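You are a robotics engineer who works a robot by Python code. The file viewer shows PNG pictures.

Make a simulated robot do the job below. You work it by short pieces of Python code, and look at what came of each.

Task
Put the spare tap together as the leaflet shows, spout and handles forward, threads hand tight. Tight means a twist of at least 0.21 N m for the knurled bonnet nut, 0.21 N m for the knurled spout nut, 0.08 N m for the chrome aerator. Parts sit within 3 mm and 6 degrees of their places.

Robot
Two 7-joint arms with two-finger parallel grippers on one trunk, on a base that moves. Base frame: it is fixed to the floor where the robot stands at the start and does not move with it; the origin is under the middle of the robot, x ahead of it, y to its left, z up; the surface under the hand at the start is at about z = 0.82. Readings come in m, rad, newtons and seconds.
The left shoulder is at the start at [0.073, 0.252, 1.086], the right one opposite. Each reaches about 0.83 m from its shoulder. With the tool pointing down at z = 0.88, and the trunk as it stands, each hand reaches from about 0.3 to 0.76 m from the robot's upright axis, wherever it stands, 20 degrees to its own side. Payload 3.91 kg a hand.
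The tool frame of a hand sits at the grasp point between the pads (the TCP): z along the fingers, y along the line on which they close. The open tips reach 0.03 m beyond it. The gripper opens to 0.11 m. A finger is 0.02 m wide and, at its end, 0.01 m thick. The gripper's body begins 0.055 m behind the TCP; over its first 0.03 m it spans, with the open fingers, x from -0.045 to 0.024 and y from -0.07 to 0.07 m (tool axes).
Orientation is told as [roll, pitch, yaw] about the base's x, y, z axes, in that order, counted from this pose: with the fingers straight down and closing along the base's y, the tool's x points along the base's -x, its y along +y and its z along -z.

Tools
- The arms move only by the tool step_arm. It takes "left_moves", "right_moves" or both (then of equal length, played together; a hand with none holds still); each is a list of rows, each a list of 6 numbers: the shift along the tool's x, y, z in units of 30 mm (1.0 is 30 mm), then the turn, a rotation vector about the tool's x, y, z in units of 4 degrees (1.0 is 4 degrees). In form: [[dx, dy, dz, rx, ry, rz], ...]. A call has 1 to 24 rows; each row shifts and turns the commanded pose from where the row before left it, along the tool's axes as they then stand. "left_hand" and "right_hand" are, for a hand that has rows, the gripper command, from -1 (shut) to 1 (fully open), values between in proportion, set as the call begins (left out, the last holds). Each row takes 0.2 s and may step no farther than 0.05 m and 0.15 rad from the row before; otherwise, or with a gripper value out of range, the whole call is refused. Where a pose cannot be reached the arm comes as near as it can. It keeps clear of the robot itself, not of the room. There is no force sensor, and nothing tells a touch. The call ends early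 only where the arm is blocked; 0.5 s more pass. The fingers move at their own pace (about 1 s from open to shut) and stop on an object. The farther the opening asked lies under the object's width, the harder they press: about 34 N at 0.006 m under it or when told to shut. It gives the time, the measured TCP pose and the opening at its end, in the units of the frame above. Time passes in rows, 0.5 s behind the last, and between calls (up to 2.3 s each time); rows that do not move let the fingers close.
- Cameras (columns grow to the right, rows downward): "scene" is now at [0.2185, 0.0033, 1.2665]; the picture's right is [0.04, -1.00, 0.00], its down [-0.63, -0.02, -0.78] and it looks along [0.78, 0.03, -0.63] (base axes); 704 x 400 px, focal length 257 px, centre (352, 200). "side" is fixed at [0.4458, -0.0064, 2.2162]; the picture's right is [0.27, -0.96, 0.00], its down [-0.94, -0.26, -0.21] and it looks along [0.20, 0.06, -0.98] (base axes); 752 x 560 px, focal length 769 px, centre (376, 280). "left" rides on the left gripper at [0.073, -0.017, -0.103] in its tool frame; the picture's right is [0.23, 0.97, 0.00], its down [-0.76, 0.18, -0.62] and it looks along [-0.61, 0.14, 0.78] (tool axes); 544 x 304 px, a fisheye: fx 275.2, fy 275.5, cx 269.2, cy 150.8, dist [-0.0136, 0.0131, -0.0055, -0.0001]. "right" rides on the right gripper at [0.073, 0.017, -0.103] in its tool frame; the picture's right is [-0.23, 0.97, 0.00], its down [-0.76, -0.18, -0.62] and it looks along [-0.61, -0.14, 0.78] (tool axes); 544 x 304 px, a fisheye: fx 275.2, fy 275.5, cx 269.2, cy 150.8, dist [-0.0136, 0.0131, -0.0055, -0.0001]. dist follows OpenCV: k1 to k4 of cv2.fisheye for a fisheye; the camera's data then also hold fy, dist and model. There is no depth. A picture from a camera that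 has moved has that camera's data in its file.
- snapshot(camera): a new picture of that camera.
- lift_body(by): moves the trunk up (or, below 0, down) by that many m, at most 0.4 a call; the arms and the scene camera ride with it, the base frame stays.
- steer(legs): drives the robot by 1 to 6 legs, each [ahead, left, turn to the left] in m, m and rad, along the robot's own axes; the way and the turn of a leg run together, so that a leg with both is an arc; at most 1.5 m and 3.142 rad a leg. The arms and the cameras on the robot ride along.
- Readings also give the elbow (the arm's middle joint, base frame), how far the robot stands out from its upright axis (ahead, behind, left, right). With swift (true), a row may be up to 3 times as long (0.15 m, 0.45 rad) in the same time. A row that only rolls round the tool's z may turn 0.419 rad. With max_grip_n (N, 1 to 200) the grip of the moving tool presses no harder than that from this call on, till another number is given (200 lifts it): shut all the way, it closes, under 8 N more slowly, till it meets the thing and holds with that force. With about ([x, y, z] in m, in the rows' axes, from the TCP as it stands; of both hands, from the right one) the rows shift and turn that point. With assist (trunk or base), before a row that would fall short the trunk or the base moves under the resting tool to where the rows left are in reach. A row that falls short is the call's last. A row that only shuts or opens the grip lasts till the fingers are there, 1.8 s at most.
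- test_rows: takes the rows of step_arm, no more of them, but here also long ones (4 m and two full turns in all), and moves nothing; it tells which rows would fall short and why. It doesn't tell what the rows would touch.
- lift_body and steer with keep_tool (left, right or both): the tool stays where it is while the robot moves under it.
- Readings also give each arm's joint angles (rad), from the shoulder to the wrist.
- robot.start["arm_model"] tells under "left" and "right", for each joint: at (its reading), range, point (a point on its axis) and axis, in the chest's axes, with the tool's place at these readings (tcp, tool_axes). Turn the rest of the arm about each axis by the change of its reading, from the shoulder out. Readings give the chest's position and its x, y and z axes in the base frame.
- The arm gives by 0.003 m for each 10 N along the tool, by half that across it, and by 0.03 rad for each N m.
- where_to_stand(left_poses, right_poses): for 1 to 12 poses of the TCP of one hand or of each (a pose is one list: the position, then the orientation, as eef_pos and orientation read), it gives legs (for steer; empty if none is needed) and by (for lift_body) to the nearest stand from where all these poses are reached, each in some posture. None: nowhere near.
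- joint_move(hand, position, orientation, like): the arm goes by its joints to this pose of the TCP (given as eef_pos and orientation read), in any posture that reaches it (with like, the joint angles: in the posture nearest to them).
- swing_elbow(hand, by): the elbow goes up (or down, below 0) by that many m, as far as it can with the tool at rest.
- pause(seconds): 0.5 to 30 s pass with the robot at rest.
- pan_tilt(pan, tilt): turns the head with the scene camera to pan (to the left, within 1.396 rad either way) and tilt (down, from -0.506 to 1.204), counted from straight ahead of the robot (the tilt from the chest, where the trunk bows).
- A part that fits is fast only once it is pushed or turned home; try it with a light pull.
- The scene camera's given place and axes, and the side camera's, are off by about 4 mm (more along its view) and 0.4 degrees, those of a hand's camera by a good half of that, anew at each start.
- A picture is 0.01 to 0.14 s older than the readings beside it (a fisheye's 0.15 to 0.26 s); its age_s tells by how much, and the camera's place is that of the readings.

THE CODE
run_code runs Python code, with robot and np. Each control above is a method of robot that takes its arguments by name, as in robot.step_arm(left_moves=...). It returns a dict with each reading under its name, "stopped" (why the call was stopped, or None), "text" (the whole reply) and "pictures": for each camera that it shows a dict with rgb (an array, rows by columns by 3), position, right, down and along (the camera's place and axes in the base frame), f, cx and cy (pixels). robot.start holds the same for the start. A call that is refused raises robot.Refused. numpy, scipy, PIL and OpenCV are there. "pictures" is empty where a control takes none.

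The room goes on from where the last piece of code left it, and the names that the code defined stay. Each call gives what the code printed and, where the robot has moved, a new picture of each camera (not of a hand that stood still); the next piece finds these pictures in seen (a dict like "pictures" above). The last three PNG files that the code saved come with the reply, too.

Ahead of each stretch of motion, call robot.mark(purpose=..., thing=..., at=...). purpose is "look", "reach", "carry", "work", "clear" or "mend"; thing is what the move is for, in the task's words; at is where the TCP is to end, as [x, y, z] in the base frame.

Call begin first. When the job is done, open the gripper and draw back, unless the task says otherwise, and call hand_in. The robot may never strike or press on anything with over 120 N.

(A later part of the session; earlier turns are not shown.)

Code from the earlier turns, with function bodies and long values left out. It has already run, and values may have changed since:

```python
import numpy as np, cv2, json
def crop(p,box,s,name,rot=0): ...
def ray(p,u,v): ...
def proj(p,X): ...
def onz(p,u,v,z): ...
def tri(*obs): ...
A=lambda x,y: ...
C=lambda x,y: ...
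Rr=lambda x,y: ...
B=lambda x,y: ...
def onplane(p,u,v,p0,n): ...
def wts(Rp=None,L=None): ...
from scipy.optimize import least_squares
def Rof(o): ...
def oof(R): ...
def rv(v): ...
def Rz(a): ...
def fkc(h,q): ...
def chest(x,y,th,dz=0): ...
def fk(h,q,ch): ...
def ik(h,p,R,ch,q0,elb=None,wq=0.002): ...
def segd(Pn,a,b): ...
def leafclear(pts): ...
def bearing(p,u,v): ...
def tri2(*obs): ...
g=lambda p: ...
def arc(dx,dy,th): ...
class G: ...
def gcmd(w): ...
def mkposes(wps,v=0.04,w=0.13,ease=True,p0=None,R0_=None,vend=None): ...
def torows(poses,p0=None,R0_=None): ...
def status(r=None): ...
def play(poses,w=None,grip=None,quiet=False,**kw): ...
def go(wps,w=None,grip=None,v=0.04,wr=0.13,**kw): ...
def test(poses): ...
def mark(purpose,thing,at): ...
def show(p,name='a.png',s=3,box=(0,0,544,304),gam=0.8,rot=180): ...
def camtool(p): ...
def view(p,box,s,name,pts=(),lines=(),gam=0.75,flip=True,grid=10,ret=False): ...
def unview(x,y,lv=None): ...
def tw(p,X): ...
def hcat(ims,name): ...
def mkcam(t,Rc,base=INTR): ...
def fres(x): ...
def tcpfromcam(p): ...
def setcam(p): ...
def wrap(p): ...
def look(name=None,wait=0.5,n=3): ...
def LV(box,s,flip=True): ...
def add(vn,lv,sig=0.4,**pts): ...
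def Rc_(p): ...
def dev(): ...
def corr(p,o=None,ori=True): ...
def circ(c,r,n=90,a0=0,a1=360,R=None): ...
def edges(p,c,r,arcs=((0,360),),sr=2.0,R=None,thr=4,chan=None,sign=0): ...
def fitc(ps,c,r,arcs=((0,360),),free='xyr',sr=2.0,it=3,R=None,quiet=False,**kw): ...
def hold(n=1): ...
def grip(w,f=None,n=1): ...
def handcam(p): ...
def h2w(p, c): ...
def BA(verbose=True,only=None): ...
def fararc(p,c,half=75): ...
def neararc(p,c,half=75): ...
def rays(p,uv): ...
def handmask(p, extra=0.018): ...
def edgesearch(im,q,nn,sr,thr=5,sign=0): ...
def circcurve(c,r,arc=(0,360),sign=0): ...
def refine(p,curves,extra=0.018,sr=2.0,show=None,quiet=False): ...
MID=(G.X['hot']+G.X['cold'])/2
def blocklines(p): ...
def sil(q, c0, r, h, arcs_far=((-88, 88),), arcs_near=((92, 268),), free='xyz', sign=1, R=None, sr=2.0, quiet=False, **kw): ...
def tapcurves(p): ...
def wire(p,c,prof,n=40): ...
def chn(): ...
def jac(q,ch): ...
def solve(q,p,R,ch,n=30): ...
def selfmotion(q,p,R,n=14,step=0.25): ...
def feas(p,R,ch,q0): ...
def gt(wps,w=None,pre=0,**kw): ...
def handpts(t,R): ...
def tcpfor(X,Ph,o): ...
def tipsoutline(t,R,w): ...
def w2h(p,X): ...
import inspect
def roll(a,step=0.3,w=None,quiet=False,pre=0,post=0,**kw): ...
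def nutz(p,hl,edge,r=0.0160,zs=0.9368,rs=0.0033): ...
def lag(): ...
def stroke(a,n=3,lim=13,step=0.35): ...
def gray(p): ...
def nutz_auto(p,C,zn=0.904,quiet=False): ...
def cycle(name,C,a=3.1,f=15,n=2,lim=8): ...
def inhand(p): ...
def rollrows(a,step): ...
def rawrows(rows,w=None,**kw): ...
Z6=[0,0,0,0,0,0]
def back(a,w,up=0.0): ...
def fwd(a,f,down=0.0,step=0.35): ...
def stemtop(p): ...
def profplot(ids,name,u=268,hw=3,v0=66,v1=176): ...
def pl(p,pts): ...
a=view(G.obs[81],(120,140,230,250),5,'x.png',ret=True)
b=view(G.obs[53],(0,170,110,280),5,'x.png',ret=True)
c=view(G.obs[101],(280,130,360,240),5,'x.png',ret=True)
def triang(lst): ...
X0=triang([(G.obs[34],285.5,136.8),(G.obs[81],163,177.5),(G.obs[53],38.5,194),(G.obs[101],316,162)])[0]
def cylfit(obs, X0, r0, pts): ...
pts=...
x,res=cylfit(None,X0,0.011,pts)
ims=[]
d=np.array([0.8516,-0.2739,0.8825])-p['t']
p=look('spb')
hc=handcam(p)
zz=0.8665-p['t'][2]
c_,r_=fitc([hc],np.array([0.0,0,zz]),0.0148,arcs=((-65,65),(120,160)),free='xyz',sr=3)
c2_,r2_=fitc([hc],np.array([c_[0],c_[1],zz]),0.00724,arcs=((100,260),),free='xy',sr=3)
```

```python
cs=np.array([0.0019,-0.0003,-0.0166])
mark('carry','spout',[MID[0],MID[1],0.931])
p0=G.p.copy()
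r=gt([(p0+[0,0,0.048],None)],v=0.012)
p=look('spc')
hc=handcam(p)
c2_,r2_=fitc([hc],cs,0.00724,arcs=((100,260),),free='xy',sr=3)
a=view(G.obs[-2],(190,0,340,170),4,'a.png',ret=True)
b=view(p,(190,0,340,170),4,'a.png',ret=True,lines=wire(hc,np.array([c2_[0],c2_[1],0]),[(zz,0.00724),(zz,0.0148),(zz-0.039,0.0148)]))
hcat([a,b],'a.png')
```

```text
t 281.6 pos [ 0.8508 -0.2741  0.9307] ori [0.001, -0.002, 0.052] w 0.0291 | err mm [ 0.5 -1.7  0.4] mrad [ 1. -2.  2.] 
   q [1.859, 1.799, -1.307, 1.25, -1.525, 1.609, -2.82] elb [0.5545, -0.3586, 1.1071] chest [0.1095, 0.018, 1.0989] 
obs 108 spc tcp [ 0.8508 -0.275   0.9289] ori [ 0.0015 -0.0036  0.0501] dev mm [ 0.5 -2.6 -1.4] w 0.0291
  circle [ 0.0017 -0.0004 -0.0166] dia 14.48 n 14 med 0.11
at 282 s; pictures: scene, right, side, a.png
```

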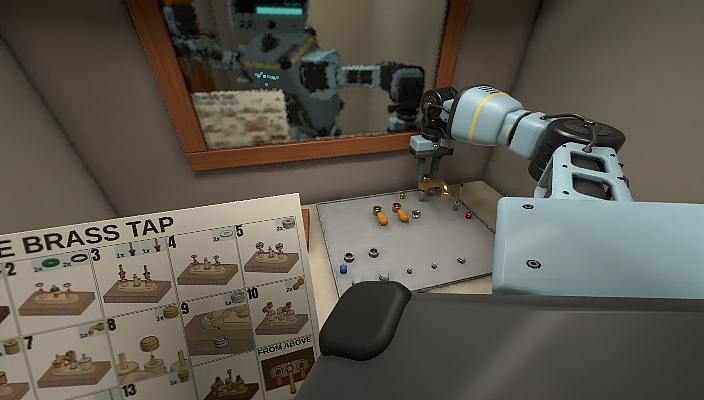

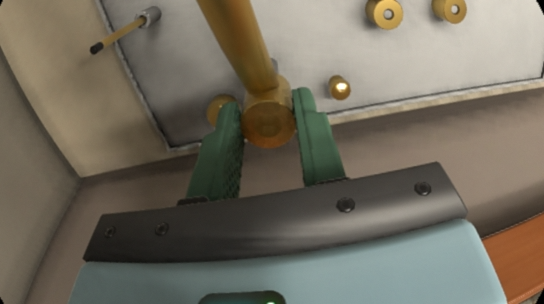

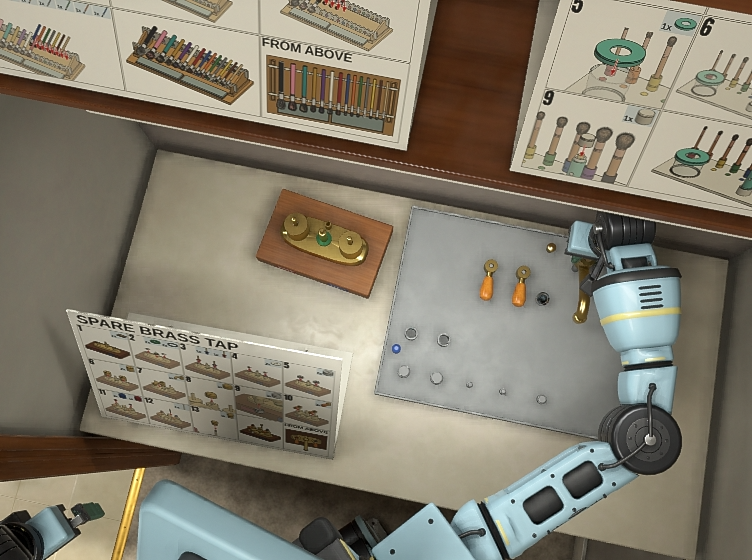

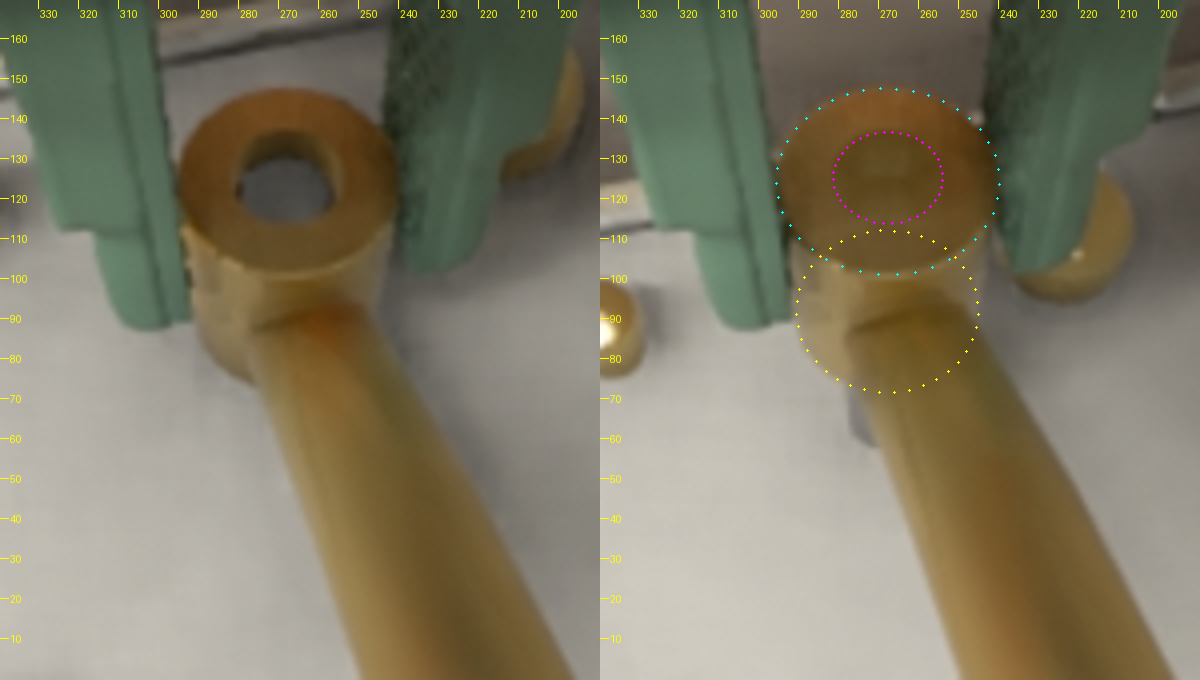

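```python
cs=np.array([0.0018,-0.0003,-0.0166])
YS=-0.087
p0=G.p.copy()
tg=tcpfor(np.array([MID[0],MID[1],0.916+0.0395]),cs,[0,0,YS]); print(tg)
cm=tg+[0.0,0.0005,0]
wps=[(np.array([0.842,-0.24,0.965]),[0,0,0.03]),(np.array([0.805,-0.03,1.003]),[0,0,-0.04]),(np.array([cm[0]+0.001,cm[1]-0.02,1.008]),[0,0,YS]),(np.array([cm[0],cm[1],0.995]),[0,0,YS]),(np.array([cm[0],cm[1],tg[2]]),[0,0,YS])]
r=gt(wps,v=0.036)
p=look('spd')
refine(p,tapcurves(p),extra=0.03)
print(p['t'],p['tr'])
view(p,(170,0,370,170),5,'a.png',lines=wire(p,np.array([MID[0],MID[1],0]),[(0.912,0.007),(0.874,0.007),(0.874,0.0135)]))
```

```text
[0.7724 0.1851 0.9721]
t 285.7 pos [0.7731 0.1838 0.9737] ori [0.004, -0.001, -0.082] w 0.0291 | err mm [ 0.7 -1.8  1.6] mrad [ 4. -1.  5.] 
   q [2.073, 0.909, -1.286, 1.267, -1.669, 1.808, -1.803] elb [0.6534, -0.0943, 1.0933] chest [0.1082, 0.0169, 1.1] 
obs 109 spd tcp [0.7718 0.1852 0.9706] ori [ 0.0043 -0.0002 -0.0822] dev mm [-0.6 -0.4 -1.5] w 0.0291
  refine [ 0.7 -0.4  0.2 -0.1 -0.2  1.4] n 87 med 0.12 bias [(0, 30, 0.0), (1, 9, 0.02), (2, 40, 0.02), (3, 8, -0.2)]
[0.7718 0.1852 0.9706] [0.7725 0.1848 0.9709]
at 286 s; pictures: scene, right, side, a.png
```

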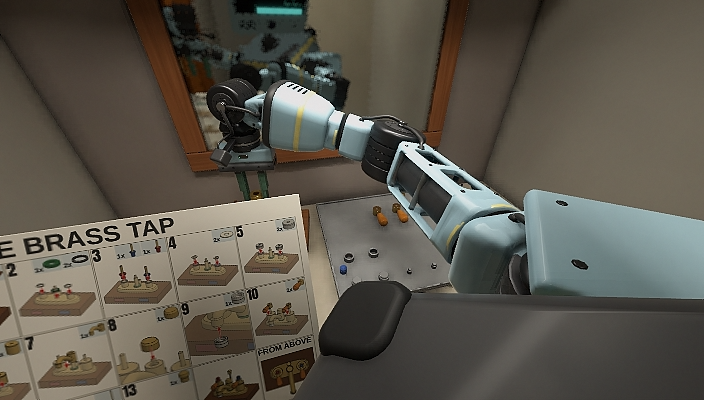

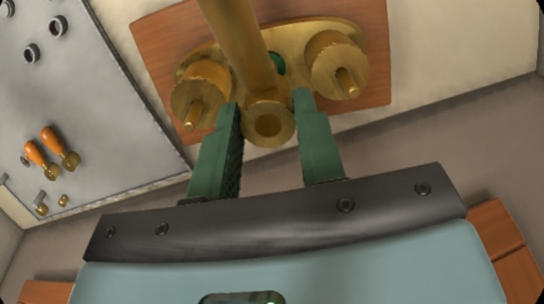

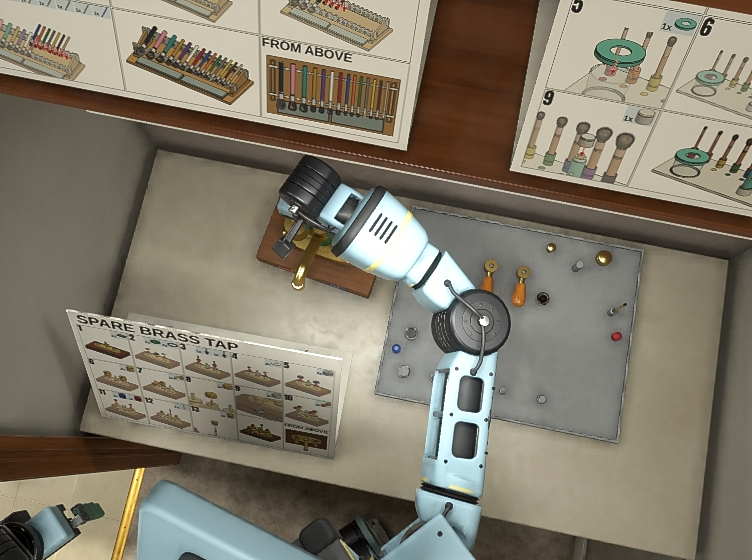

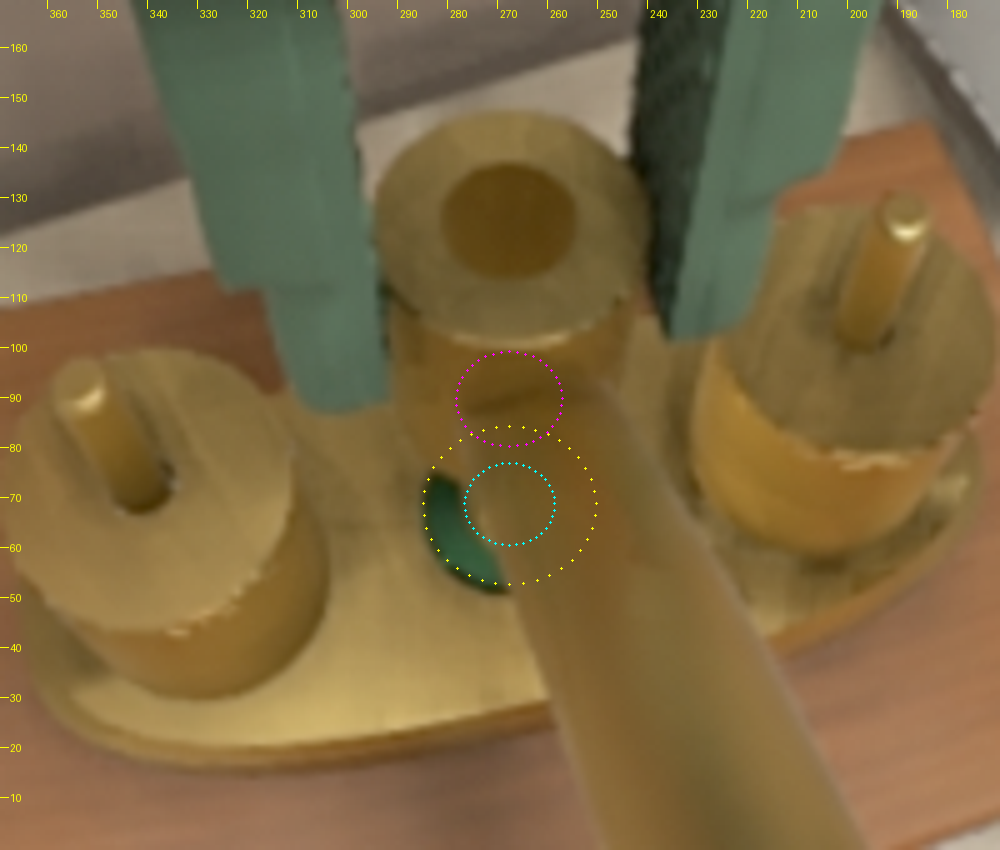

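```python
p0=G.p.copy()
r=go([(p0+[0,0,-0.009],None)],v=0.004)
p=look('spe')
refine(p,tapcurves(p),extra=0.03)
print(p['tr'],G.p)
view(p,(170,0,370,170),4,'a.png')
if p['tr'][2]-G.p[2]<0.0015:
    p0=G.p.copy()
    r=go([(p0+[0,0,-0.016],None)],v=0.006)
    p=look('spf'); refine(p,tapcurves(p),extra=0.03); print(p['tr'],G.p)
    view(p,(170,0,370,170),4,'b.png')
```

```text
t 287.3 pos [0.7724 0.1851 0.964 ] ori [0.003, 0.001, -0.081] w 0.0291 | err mm [ 0.  -0.5  0.9] mrad [3. 1. 6.] 
   q [2.058, 0.913, -1.288, 1.274, -1.67, 1.792, -1.801] elb [0.6556, -0.0914, 1.0892] chest [0.1081, 0.0169, 1.1] 
obs 110 spe tcp [0.7721 0.1845 0.9626] ori [ 0.0033 -0.0007 -0.0811] dev mm [-0.3 -1.1 -0.5] w 0.0291
  refine [ 0.4  0.3 -0.5  0.7  0.5  1.3] n 84 med 0.14 bias [(0, 30, 0.05), (1, 9, -0.0), (2, 40, 0.1), (3, 5, -0.24)]
[0.7725 0.1848 0.962 ] [0.7724 0.1856 0.9631]
t 289.2 pos [0.7709 0.1849 0.9481] ori [0.003, 0.001, -0.081] w 0.0291 | err mm [-1.5 -0.7  1. ] mrad [3. 1. 6.] 
   q [2.028, 0.918, -1.293, 1.283, -1.677, 1.763, -1.799] elb [0.6495, -0.0945, 1.0812] chest [0.1081, 0.0169, 1.1] 
obs 111 spf tcp [0.7722 0.1856 0.9473] ori [ 0.0067 -0.0007 -0.081 ] dev mm [-0.2  0.1  0.2] w 0.0291
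  refine [ 0.  -1.1 -1.  -1.1  0.6  1.1] n 79 med 0.13 bias [(0, 31, 0.08), (1, 8, -0.0), (2, 40, 0.04)]
[0.7722 0.1845 0.9464] [0.7724 0.1856 0.9471]
at 290 s; pictures: scene, right, side, a.png, b.png
```

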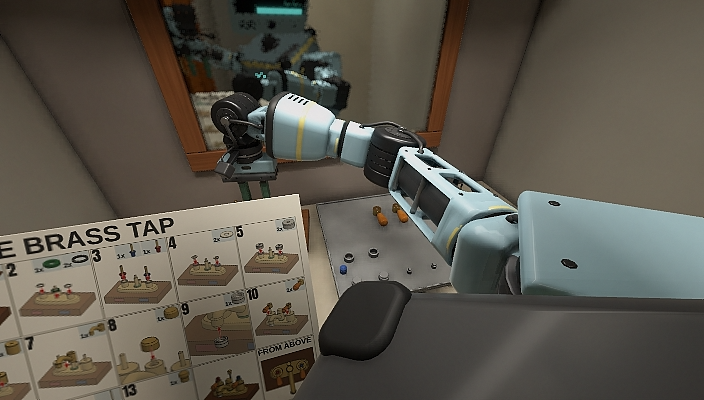

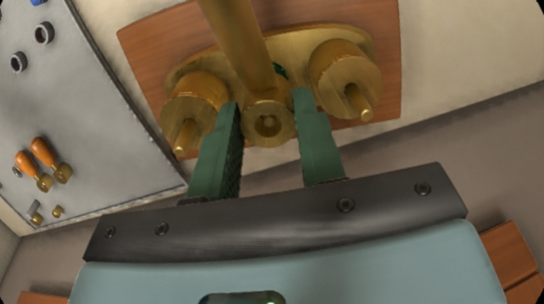

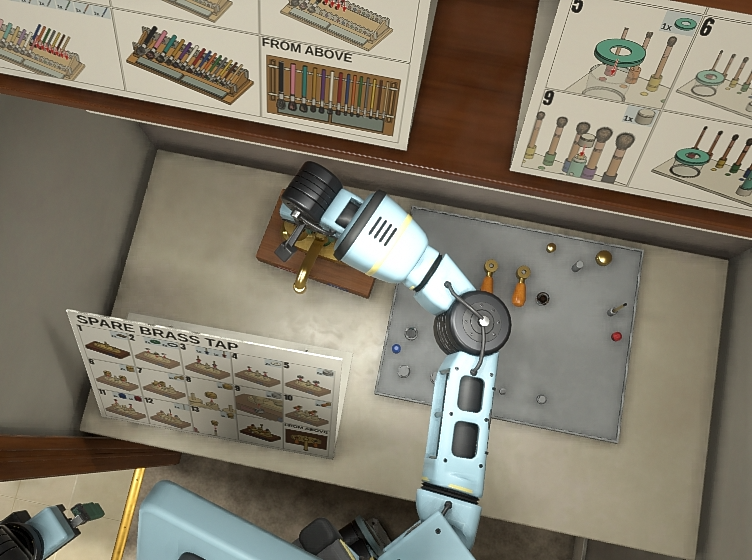

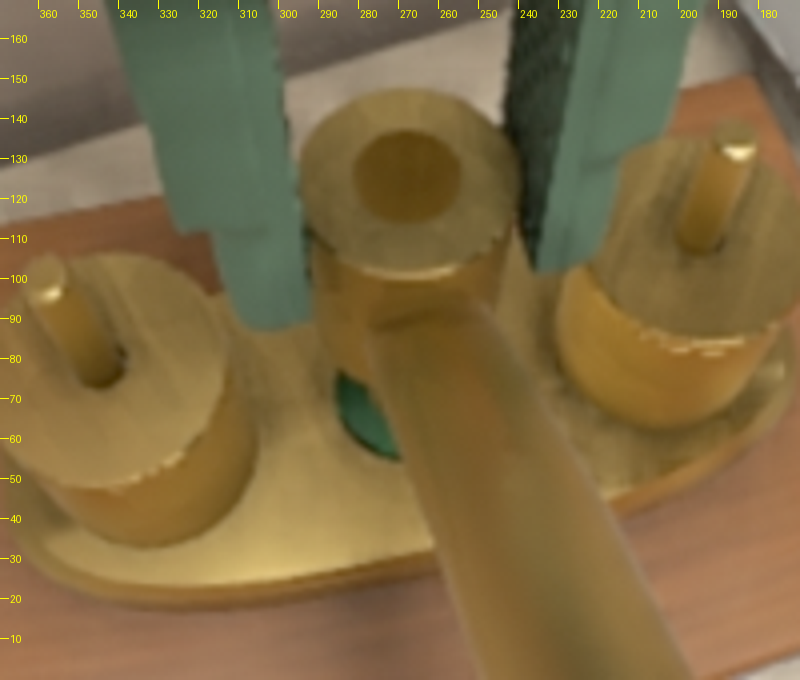

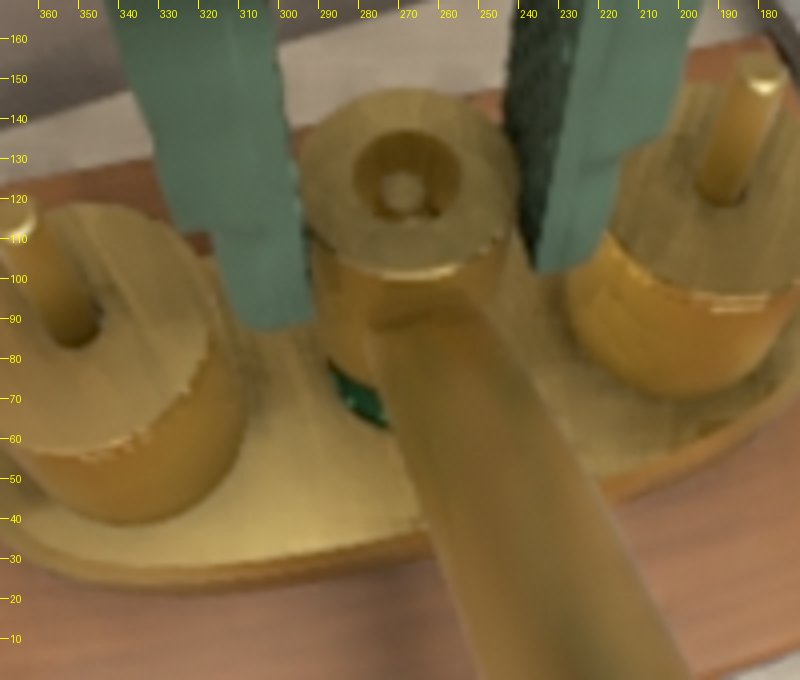

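```python
sdp=seen['side']
fw=np.array([-0.9976,0.069,0])
OUT=np.array([MID[0],MID[1],0])+0.1084*fw
print(OUT)
BL=[np.array(G.X[k]) for k in ('blockNR','blockNL','blockFL','blockFR')]
zo=0.9464-0.056+0.036
view(sdp,(250,215,390,305),8,'a.png',flip=False,grid=5,lines=[pl(sdp,[BL[0]*(1-t)+BL[1]*t for t in np.linspace(0,1,40)]),pl(sdp,[BL[0]*(1-t)+BL[3]*t for t in np.linspace(0,1,40)])]+wire(sdp,OUT,[(zo,0.0105),(zo+0.017,0.0105)]))
# tube direction in hand frame
hc=handcam(G.obs[-1])
for z in (-0.02,-0.01,0.0):
    a=onz(hc,247,2,z);b=onz(hc,197,2,z); print(z,np.round(a,4),np.round(b,4),np.round((a+b)/2,4))
```

```text
[0.666  0.1921 0.    ]
-0.02 [-0.0623  0.0055 -0.02  ] [-0.0688 -0.0161 -0.02  ] [-0.0655 -0.0053 -0.02  ]
-0.01 [-0.0634  0.0065 -0.01  ] [-0.0694 -0.0134 -0.01  ] [-0.0664 -0.0034 -0.01  ]
0.0 [-0.0646  0.0076  0.    ] [-0.07   -0.0106  0.    ] [-0.0673 -0.0015  0.    ]
at 290 s; pictures: a.png
```

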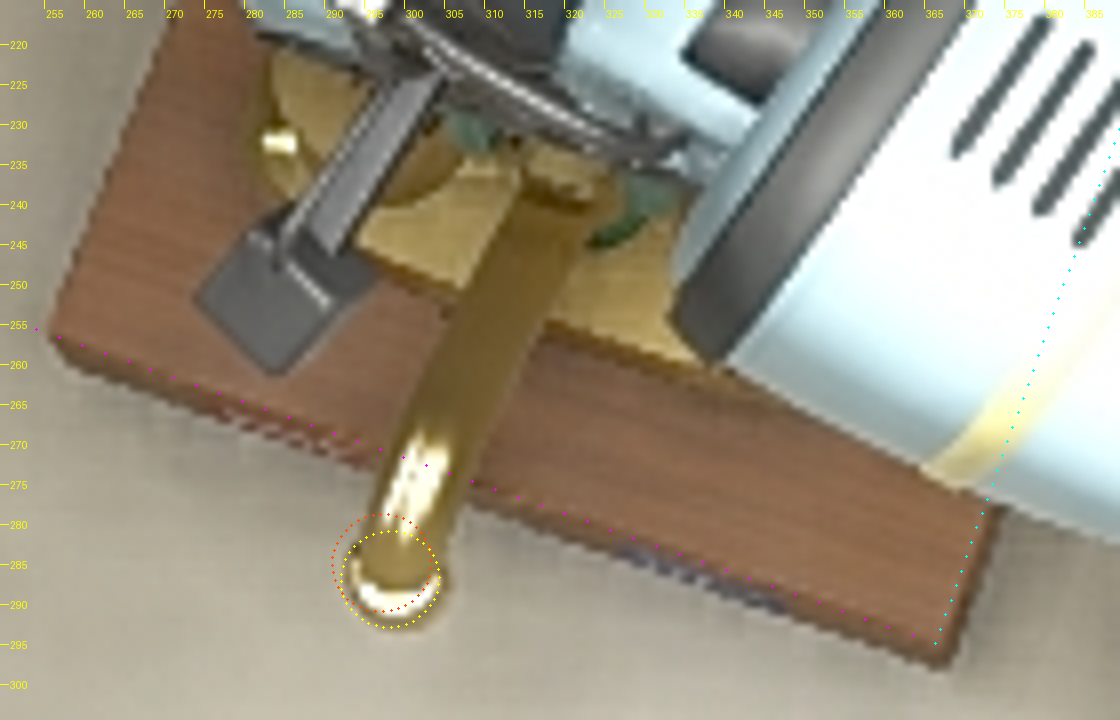

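```python
p0=G.p.copy()
r=go([(p0+[0,0,-0.013],None),(p0+[0,0,-0.0205],None)],v=0.006)
p=look('spg'); refine(p,tapcurves(p),extra=0.03); print(p['tr'],G.p)
view(p,(170,0,370,170),5,'a.png')
```

```text
t 291.2 pos [0.7728 0.1844 0.9307] ori [0.003, 0.003, -0.081] w 0.0291 | err mm [ 0.4 -1.2  4.1] mrad [3. 3. 6.] 
   q [1.997, 0.92, -1.297, 1.281, -1.682, 1.73, -1.803] elb [0.6518, -0.0967, 1.0741] chest [0.1074, 0.0164, 1.1004] 
obs 112 spg tcp [0.7734 0.1849 0.9299] ori [ 0.0053  0.0042 -0.0815] dev mm [ 1.  -0.7  3.3] w 0.0291
  refine [-0.3 -0.2 -0.3 -0.3  0.5  1.3] n 68 med 0.13 bias [(0, 32, 0.01), (1, 6, 0.1), (2, 30, 0.01)]
[0.773  0.1847 0.9296] [0.7724 0.1856 0.9266]
at 292 s; pictures: scene, right, side, a.png
```

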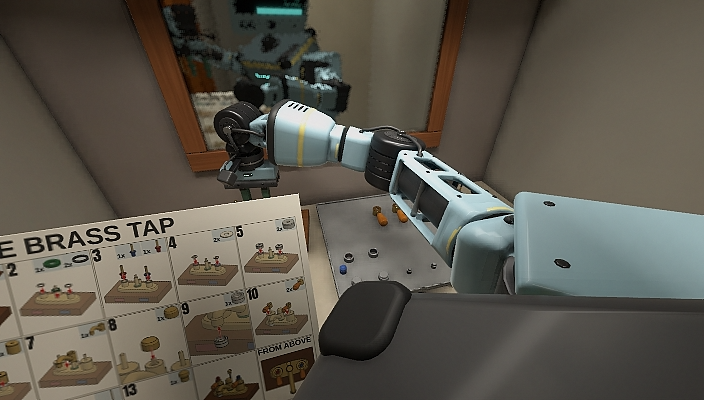

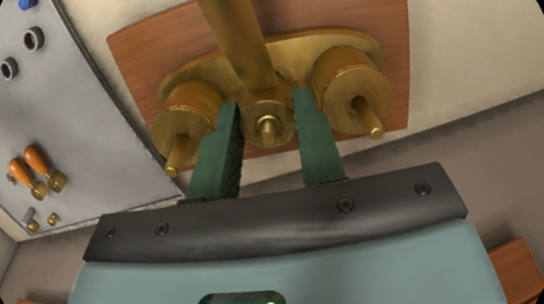

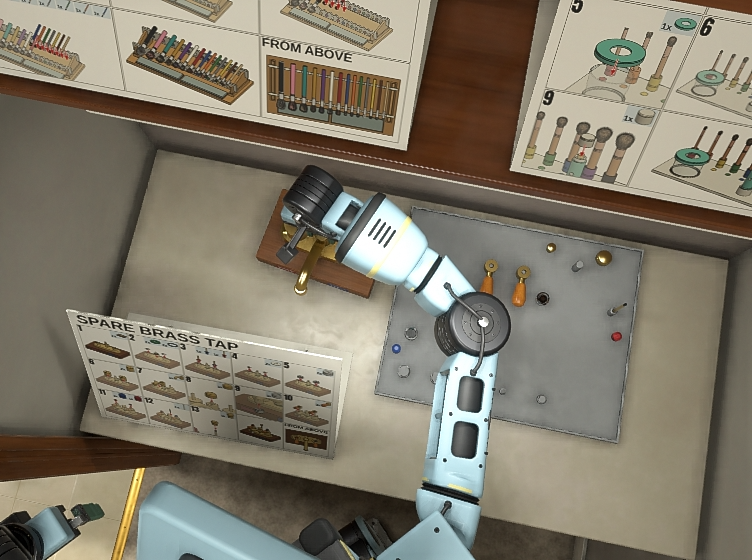

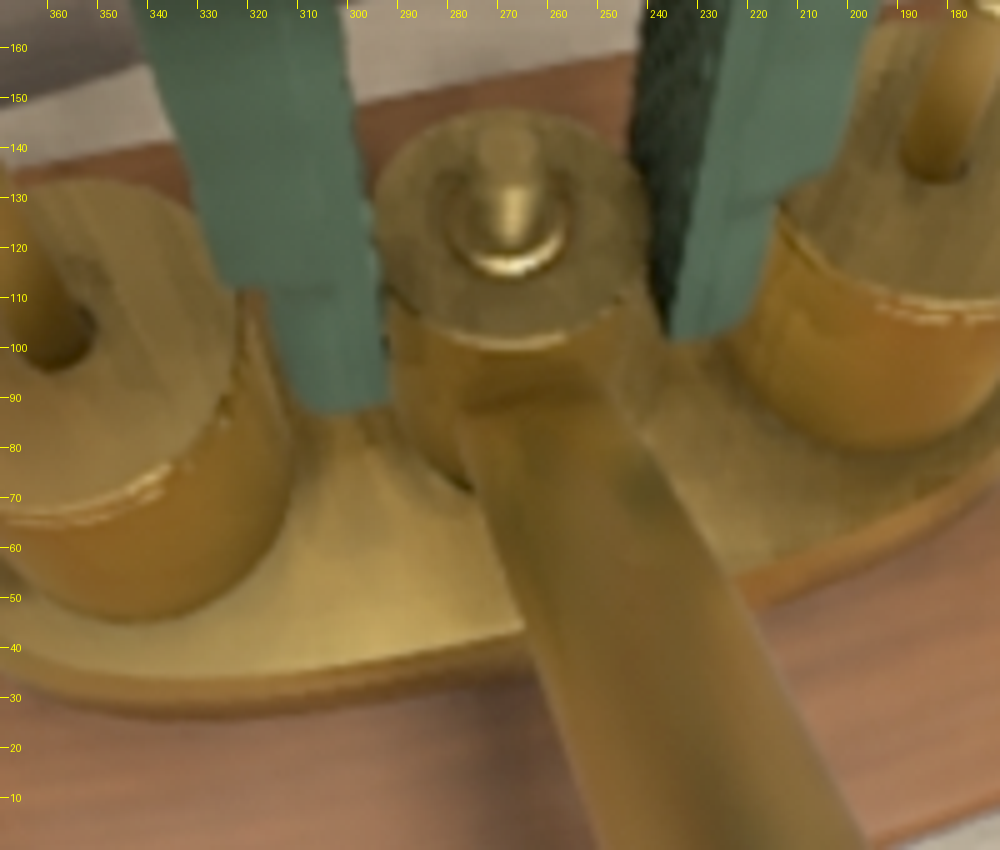

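```python
hub=np.array([0.8516,-0.2739,0.0]); dr=np.array([-np.cos(0.07),-np.sin(0.07),0]); nn=np.array([-dr[1],dr[0],0])
def onsp(p,u,v):
    o=np.array(p['position']); d=onz(p,u,v,o[2]-0.1)-o
    t=np.dot(hub-o,nn)/np.dot(d,nn); X=o+t*d
    return round(np.dot(X-hub,dr)*1000,1), round((X[2]-0.8665+0.913),4)
p=G.obs[53]
for uv in [(88,236),(78,235.5),(68,235),(58,232.5),(48,228),(41,221),(36,212),(34,204)]: print(uv,onsp(p,*uv))
cand=[]
for i,o in enumerate(G.obs[:107]):
    u=proj(o,np.array([0.83,-0.275,0.865])); d=np.linalg.norm(np.array(o['position'])-[0.8,-0.274,0.85])
    if 5<u[0]<90 and 5<u[1]<260 and d<0.55: cand.append((i,o['name'],np.round(u),round(d,2)))
print(cand)
view(G.obs[53],(0,170,110,280),8,'a.png')
```

```text
(88, 236) (np.float64(28.8), np.float64(0.9019))
(78, 235.5) (np.float64(41.7), np.float64(0.9108))
(68, 235) (np.float64(53.9), np.float64(0.9193))
(58, 232.5) (np.float64(66.6), np.float64(0.9257))
(48, 228) (np.float64(79.7), np.float64(0.9301))
(41, 221) (np.float64(90.8), np.float64(0.9299))
(36, 212) (np.float64(100.8), np.float64(0.9265))
(34, 204) (np.float64(107.3), np.float64(0.9215))
[(6, 'green en route', array([ 44., 191.]), np.float64(0.51)), (7, 'green over post', array([  7., 184.]), np.float64(0.54)), (21, 'blk2 over cold', array([ 11., 201.]), np.float64(0.48)), (22, 'blk2 down', array([  8., 202.]), np.float64(0.47)), (23, 'blk2 centred', array([  8., 202.]), np.float64(0.47)), (24, 'blk2 released', array([  8., 205.]), np.float64(0.47)), (31, 'blue over cold', array([ 17., 189.]), np.float64(0.48)), (32, 'blue entering', array([ 14., 193.]), np.float64(0.48)), (33, 'blue home', array([ 10., 200.]), np.float64(0.48)), (49, 'wash2 over cold', array([ 23., 179.]), np.float64(0.49)), (50, 'w2a', array([ 20., 185.]), np.float64(0.49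)), (51, 'w2b', array([ 10., 200.]), np.float64(0.48)), (52, 'w2c', array([ 10., 199.]), np.float64(0.47)), (53, 'n1a', array([ 89., 246.]), np.float64(0.34))]
at 292 s; pictures: a.png
```

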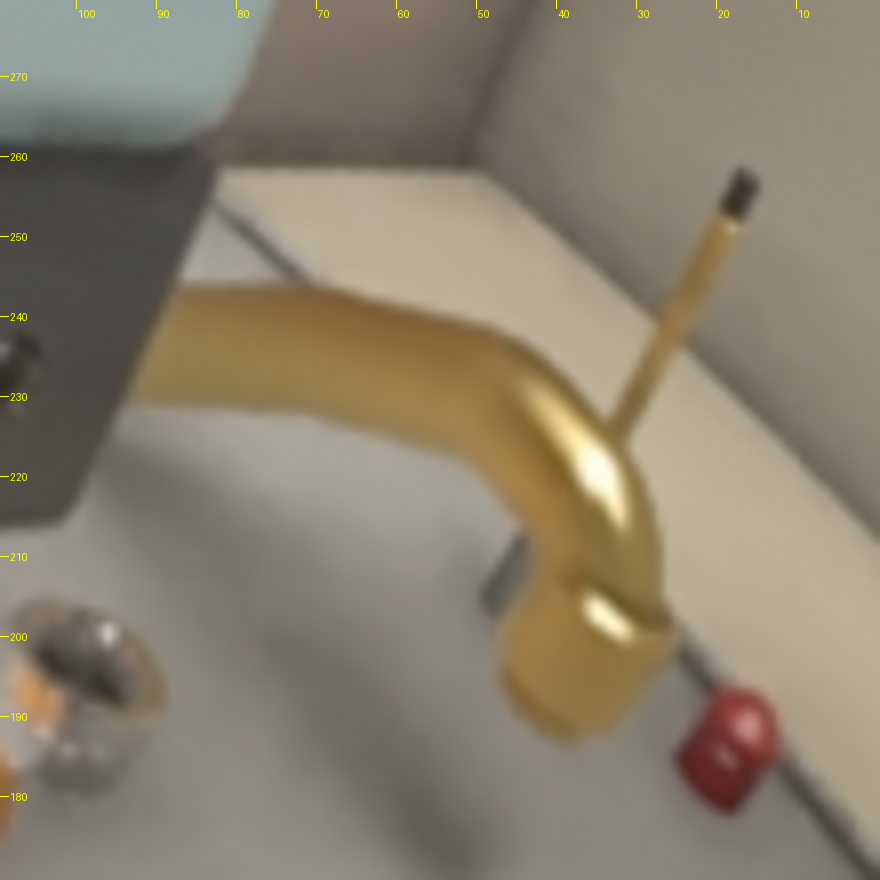

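```python
mark('clear','spout',[G.p[0],G.p[1],0.985])
play([(G.p+[0,0,0.003],G.R)],quiet=True)
rawrows([Z6],w=0.037)
ON=[0,-0.13,-0.25]
RN=Rof(ON); print(np.round(RN,3))
tip=np.array([0.8852,-0.3188,0.8297])
tcpN=tip-0.03*RN[:,2]; pre=tcpN-0.033*RN[:,2]; print(tcpN,pre)
mark('reach','spout nut',list(tcpN))
p0=G.p.copy()
wps=[(p0+[0,0,0.04],None),(np.array([0.779,0.15,0.99]),[0,-0.01,-0.1]),(np.array([0.825,-0.12,0.975]),[0,-0.08,-0.2]),(np.array([0.862,-0.295,0.935]),ON),(pre+[-0.0015,0.001,0],ON)]
r=gt(wps,v=0.045,w=0.039)
p=look('sna')
view(p,(190,30,350,170),6,'a.png',lines=wire(p,np.array([0.8852,-0.3188,0]),[(0.826,0.01385),(0.836,0.01385)]))
```

```text
[[-0.961  0.247  0.126]
 [ 0.245  0.969 -0.032]
 [-0.13  -0.    -0.992]]
[ 0.8814 -0.3178  0.8594] [ 0.8773 -0.3168  0.8922]
t 296.1 pos [ 0.8787 -0.3169  0.8937] ori [0.001, -0.127, -0.249] w 0.0394 | err mm [ 2.9 -1.1  1.5] mrad [2. 3. 1.] 
   q [1.892, 1.815, -1.459, 1.164, -1.548, 1.393, -2.621] elb [0.5489, -0.3636, 1.1021] chest [0.1092, 0.018, 1.0961] 
obs 113 sna tcp [ 0.8774 -0.3168  0.8912] ori [ 0.0008 -0.127  -0.248 ] dev mm [ 1.6 -1.  -1. ] w 0.0394
at 297 s; pictures: scene, right, side, a.png
```

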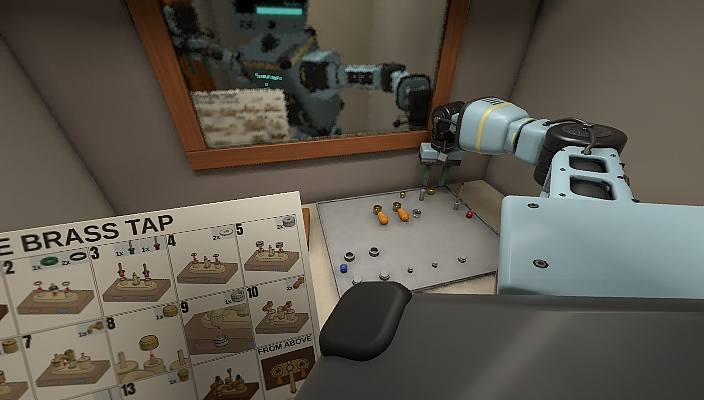

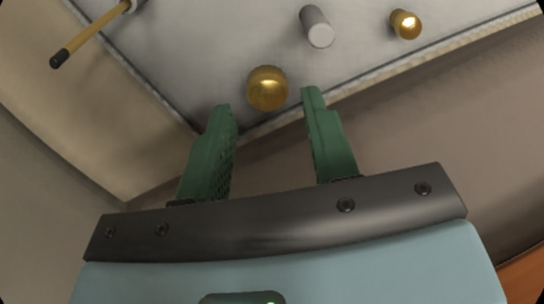

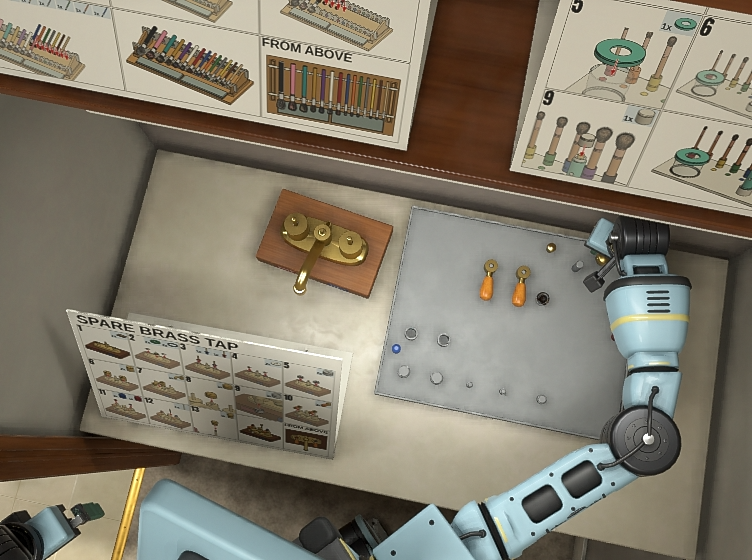

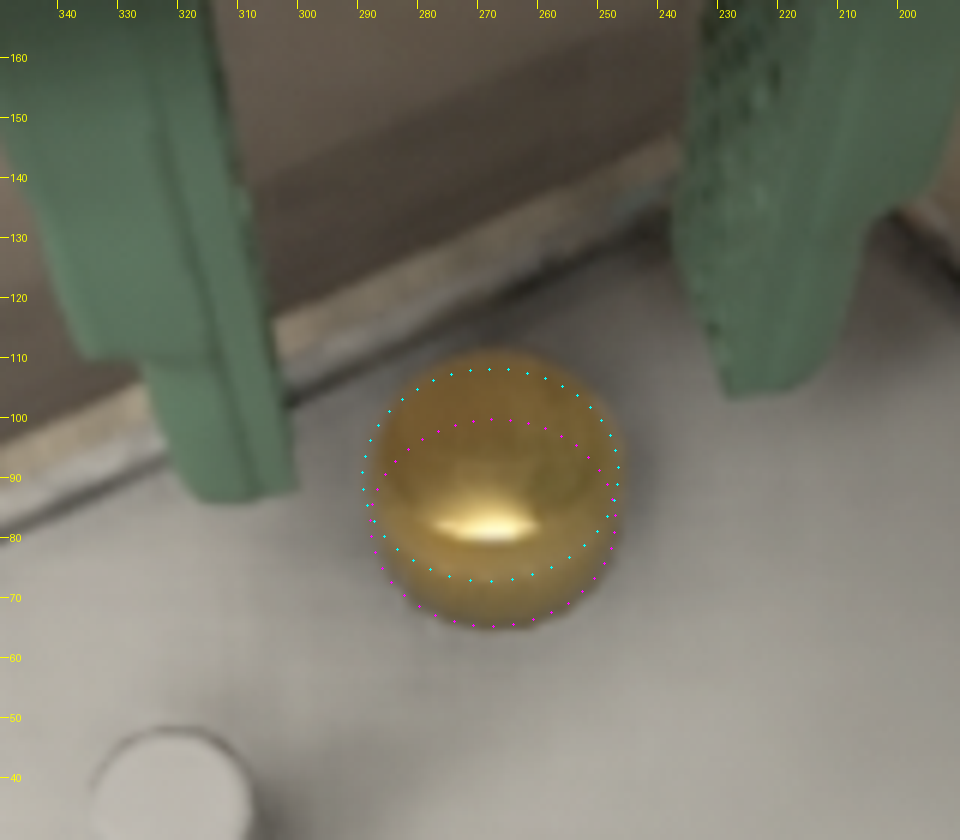

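```python
p=G.obs[-1]
s_=sil(p,np.array([0.8852,-0.3188,0.840]),0.01385,0.014,arcs_far=((-100,-60),(60,100)),arcs_near=((100,260),),free='xyr')
tip=np.array([s_[0],s_[1],0.8297]); tcpN=tip-0.03*RN[:,2]
d=tcpN-p['t']; print(d)
r=go([(G.p+d,None)],v=0.015)
grip(0,27)
p=look('snb')
s2_=sil(p,np.array([s_[0],s_[1],0.840]),s_[3],0.014,arcs_far=((-50,50),),arcs_near=((130,230),),free='xy')
cb_,rb_=fitc([p],np.array([s_[0],s_[1],0.826]),s_[3],arcs=((125,235),),free='xy',sr=3)
view(p,(210,60,330,160),8,'a.png',lines=wire(p,np.array([cb_[0],cb_[1],0]),[(0.826,s_[3]),(0.840,s_[3])]))
print(w2h(p,cb_))
```

```text
sil [ 0.8846 -0.3191  0.84  ] dia 28.19 h 14.00 n 41 med 0.12
[ 0.0034 -0.0014 -0.0317]
t 297.9 pos [ 0.8802 -0.3184  0.8611] ori [-0.001, -0.127, -0.25] w 0.0394 | err mm [ 1.  -1.3  0.6] mrad [-0.  3. -0.] 
   q [1.862, 1.798, -1.541, 1.143, -1.494, 1.29, -2.628] elb [0.5529, -0.3617, 1.0987] chest [0.1092, 0.0181, 1.0961] 
t 298.6 pos [ 0.8804 -0.3187  0.861 ] ori [-0.001, -0.127, -0.25] w 0.0269 | err mm [ 1.2 -1.6  0.5] mrad [-0.  3. -0.] 
   q [1.862, 1.796, -1.541, 1.141, -1.494, 1.29, -2.63] elb [0.5529, -0.3617, 1.0987] chest [0.1092, 0.018, 1.0961] 
obs 114 snb tcp [ 0.8806 -0.3187  0.8593] ori [ 0.0014 -0.1279 -0.2486] dev mm [ 1.4 -1.5 -1.1] w 0.0268
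  sil [ 0.8851 -0.3199  0.84  ] dia 28.19 h 14.00 n 23 med 0.10
  circle [ 0.8852 -0.3197  0.826 ] dia 28.19 n 26 med 0.14
[ 0.0005  0.0001 -0.0337]
at 299 s; pictures: scene, right, side, a.png
```

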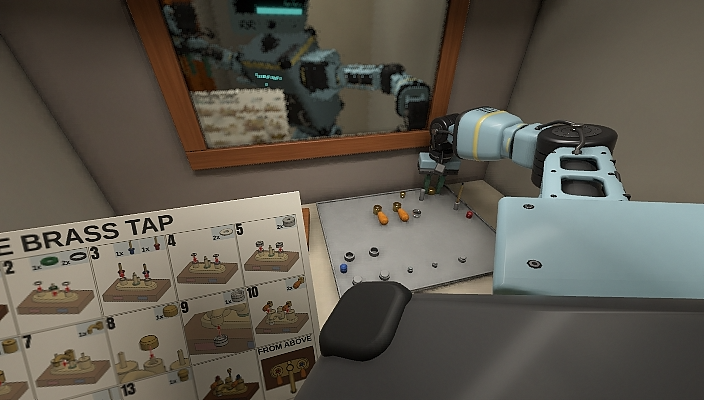

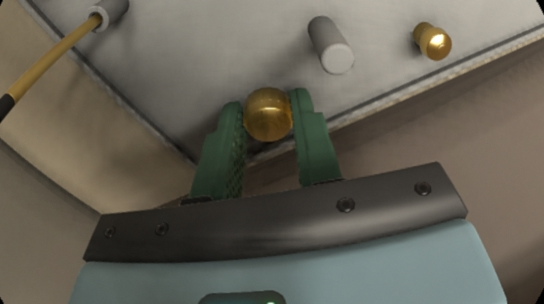

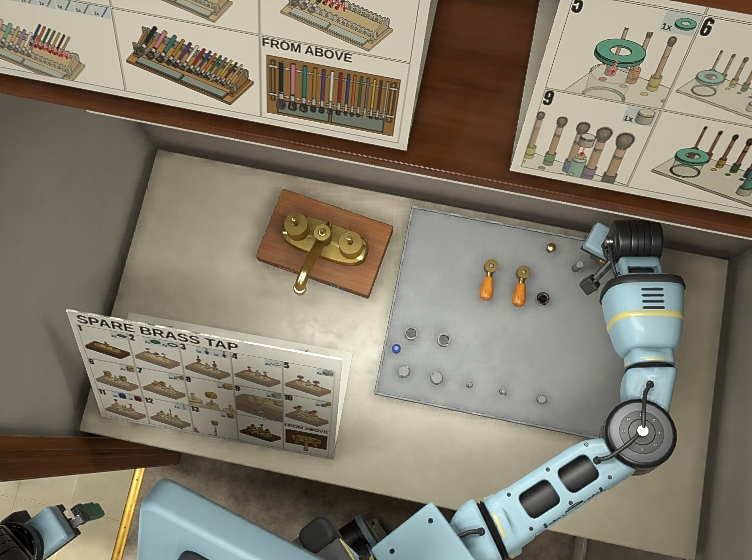

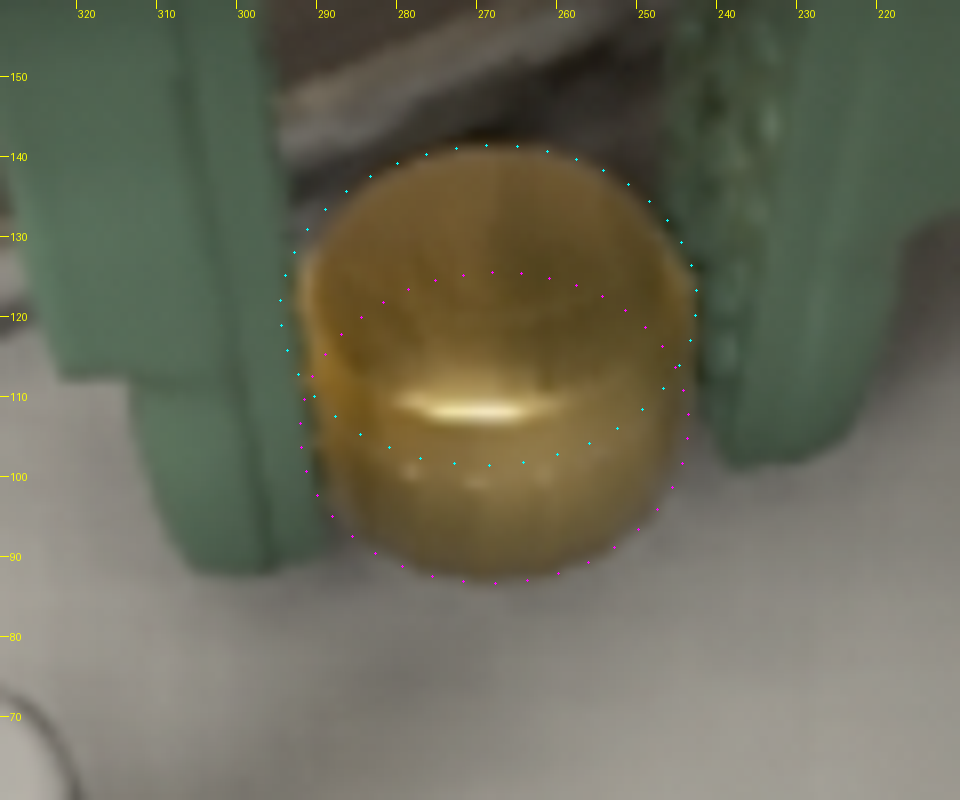

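```python
p=G.obs[-1]
cb_,rb_=fitc([p],np.array([cb_[0],cb_[1],0.826]),0.0135,arcs=((125,235),),free='xy',sr=3)
csn=w2h(p,cb_); print(csn)
ON2=[0,-0.13,0.95]
tg=tcpfor(np.array([MID[0],MID[1],0.9295]),csn,ON2); print(tg)
mark('carry','spout nut',[tg[0],tg[1],0.951])
p0=G.p.copy()
cm=tg+[-0.0005,0.001,-0.0005]
wps=[(p0+[-0.006,0.002,0.035],None),(np.array([0.85,-0.25,0.94]),[0,-0.13,-0.15]),(np.array([0.81,-0.04,0.985]),[0,-0.13,0.4]),(np.array([cm[0]+0.003,cm[1]-0.025,0.992]),[0,-0.13,0.9]),(np.array([cm[0],cm[1],0.98]),ON2),(cm,ON2)]
r=gt(wps,v=0.04)
p=look('snc')
refine(p,tapcurves(p),extra=0.03)
print(p['t'],p['tr'],h2w(p,csn))
view(p,(190,30,350,170),6,'a.png',lines=wire(p,np.array([MID[0],MID[1],0]),[(0.9258,0.0037),(0.913,0.0148)]))
```

```text
circle [ 0.8845 -0.3196  0.826 ] dia 27.00 n 27 med 0.14
[-0.0002  0.     -0.0336]
[0.7717 0.1812 0.9628]
t 302.9 pos [0.7737 0.1797 0.9655] ori [0.003, -0.133, 0.948] w 0.0268 | err mm [ 2.5 -2.5  3.2] mrad [ 4.  1. -2.] 
   q [1.986, 0.988, -1.18, 1.41, -1.731, 1.721, -2.791] elb [0.6555, -0.1181, 1.0738] chest [0.11, 0.0162, 1.0969] 
obs 115 snc tcp [0.7722 0.1796 0.9629] ori [ 0.0021 -0.1345  0.9465] dev mm [ 0.9 -2.6  0.6] w 0.0268
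  refine [ 1.2  0.3 -0.6  0.  -0.8 -0.6] n 74 med 0.1 bias [(0, 20, 0.08), (1, 20, 0.07), (2, 8, 0.04), (3, 13, 0.17), (4, 13, -0.69)]
[0.7722 0.1796 0.9629] [0.7734 0.1799 0.9622] [0.7759 0.1834 0.9289]
at 303 s; pictures: scene, right, side, a.png
```

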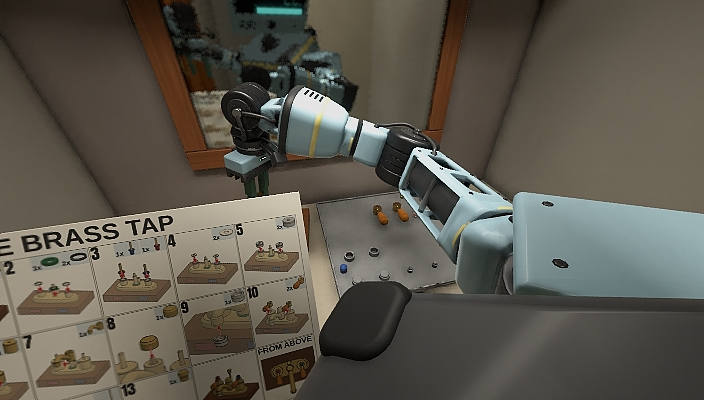

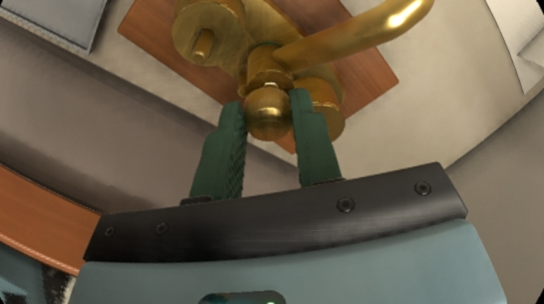

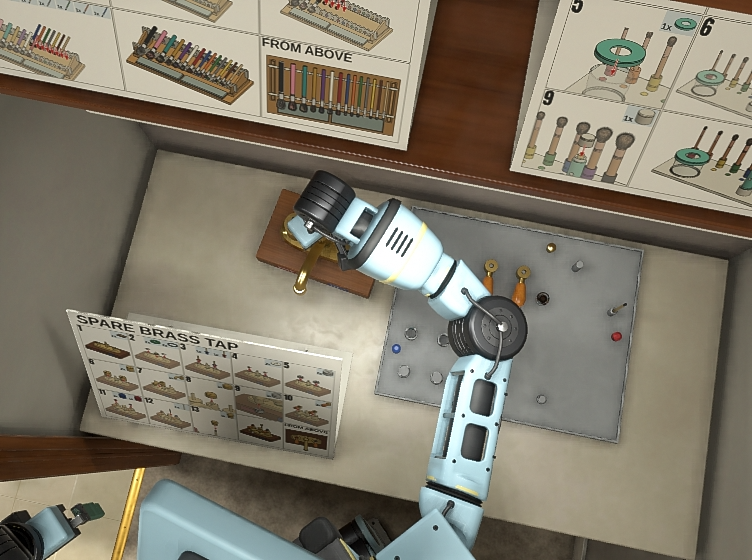

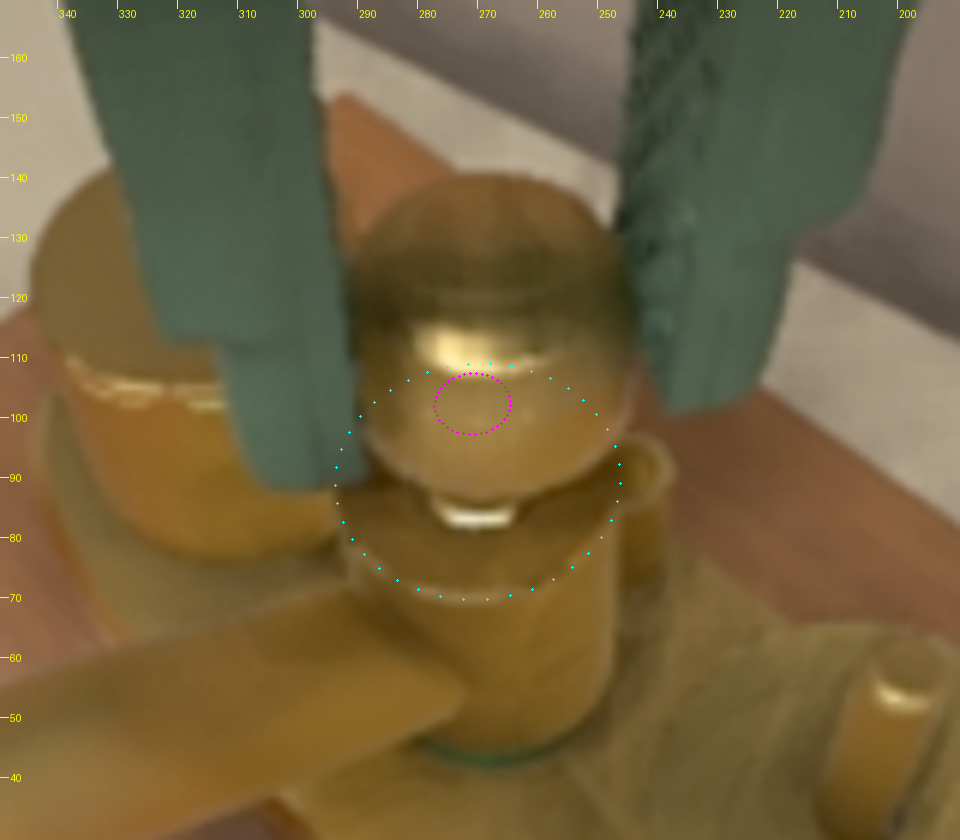

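```python
p0=G.p.copy()
r=go([(p0+[-0.0018,0.0013,-0.0008],None),(p0+[-0.0018,0.0013,-0.008],None)],v=0.004)
p=look('snd')
refine(p,tapcurves(p),extra=0.03)
print(G.p,p['tr'],h2w(p,csn))
view(p,(190,30,350,170),6,'a.png',lines=wire(p,np.array([MID[0],MID[1],0]),[(0.9258,0.0037),(0.913,0.0148)]))
```

```text
t 304.5 pos [0.7706 0.1816 0.9565] ori [0.003, -0.133, 0.948] w 0.0268 | err mm [ 1.2 -1.9  2.2] mrad [ 4.  1. -2.] 
   q [1.972, 0.991, -1.182, 1.428, -1.737, 1.707, -2.777] elb [0.6544, -0.122, 1.0707] chest [0.1102, 0.0164, 1.0969] 
obs 116 snd tcp [0.7704 0.1809 0.9561] ori [-0.0002 -0.1332  0.9465] dev mm [ 0.9 -2.7  1.8] w 0.0268
  refine [ 0.1  0.1 -0.9 -0.2 -0.1  0.6] n 55 med 0.08 bias [(0, 19, 0.08), (1, 20, 0.01), (2, 9, 0.19), (3, 7, 0.01)]
[0.7694 0.1835 0.9543] [0.7705 0.181  0.9552] [0.773  0.1845 0.9219]
at 305 s; pictures: scene, right, side, a.png
```

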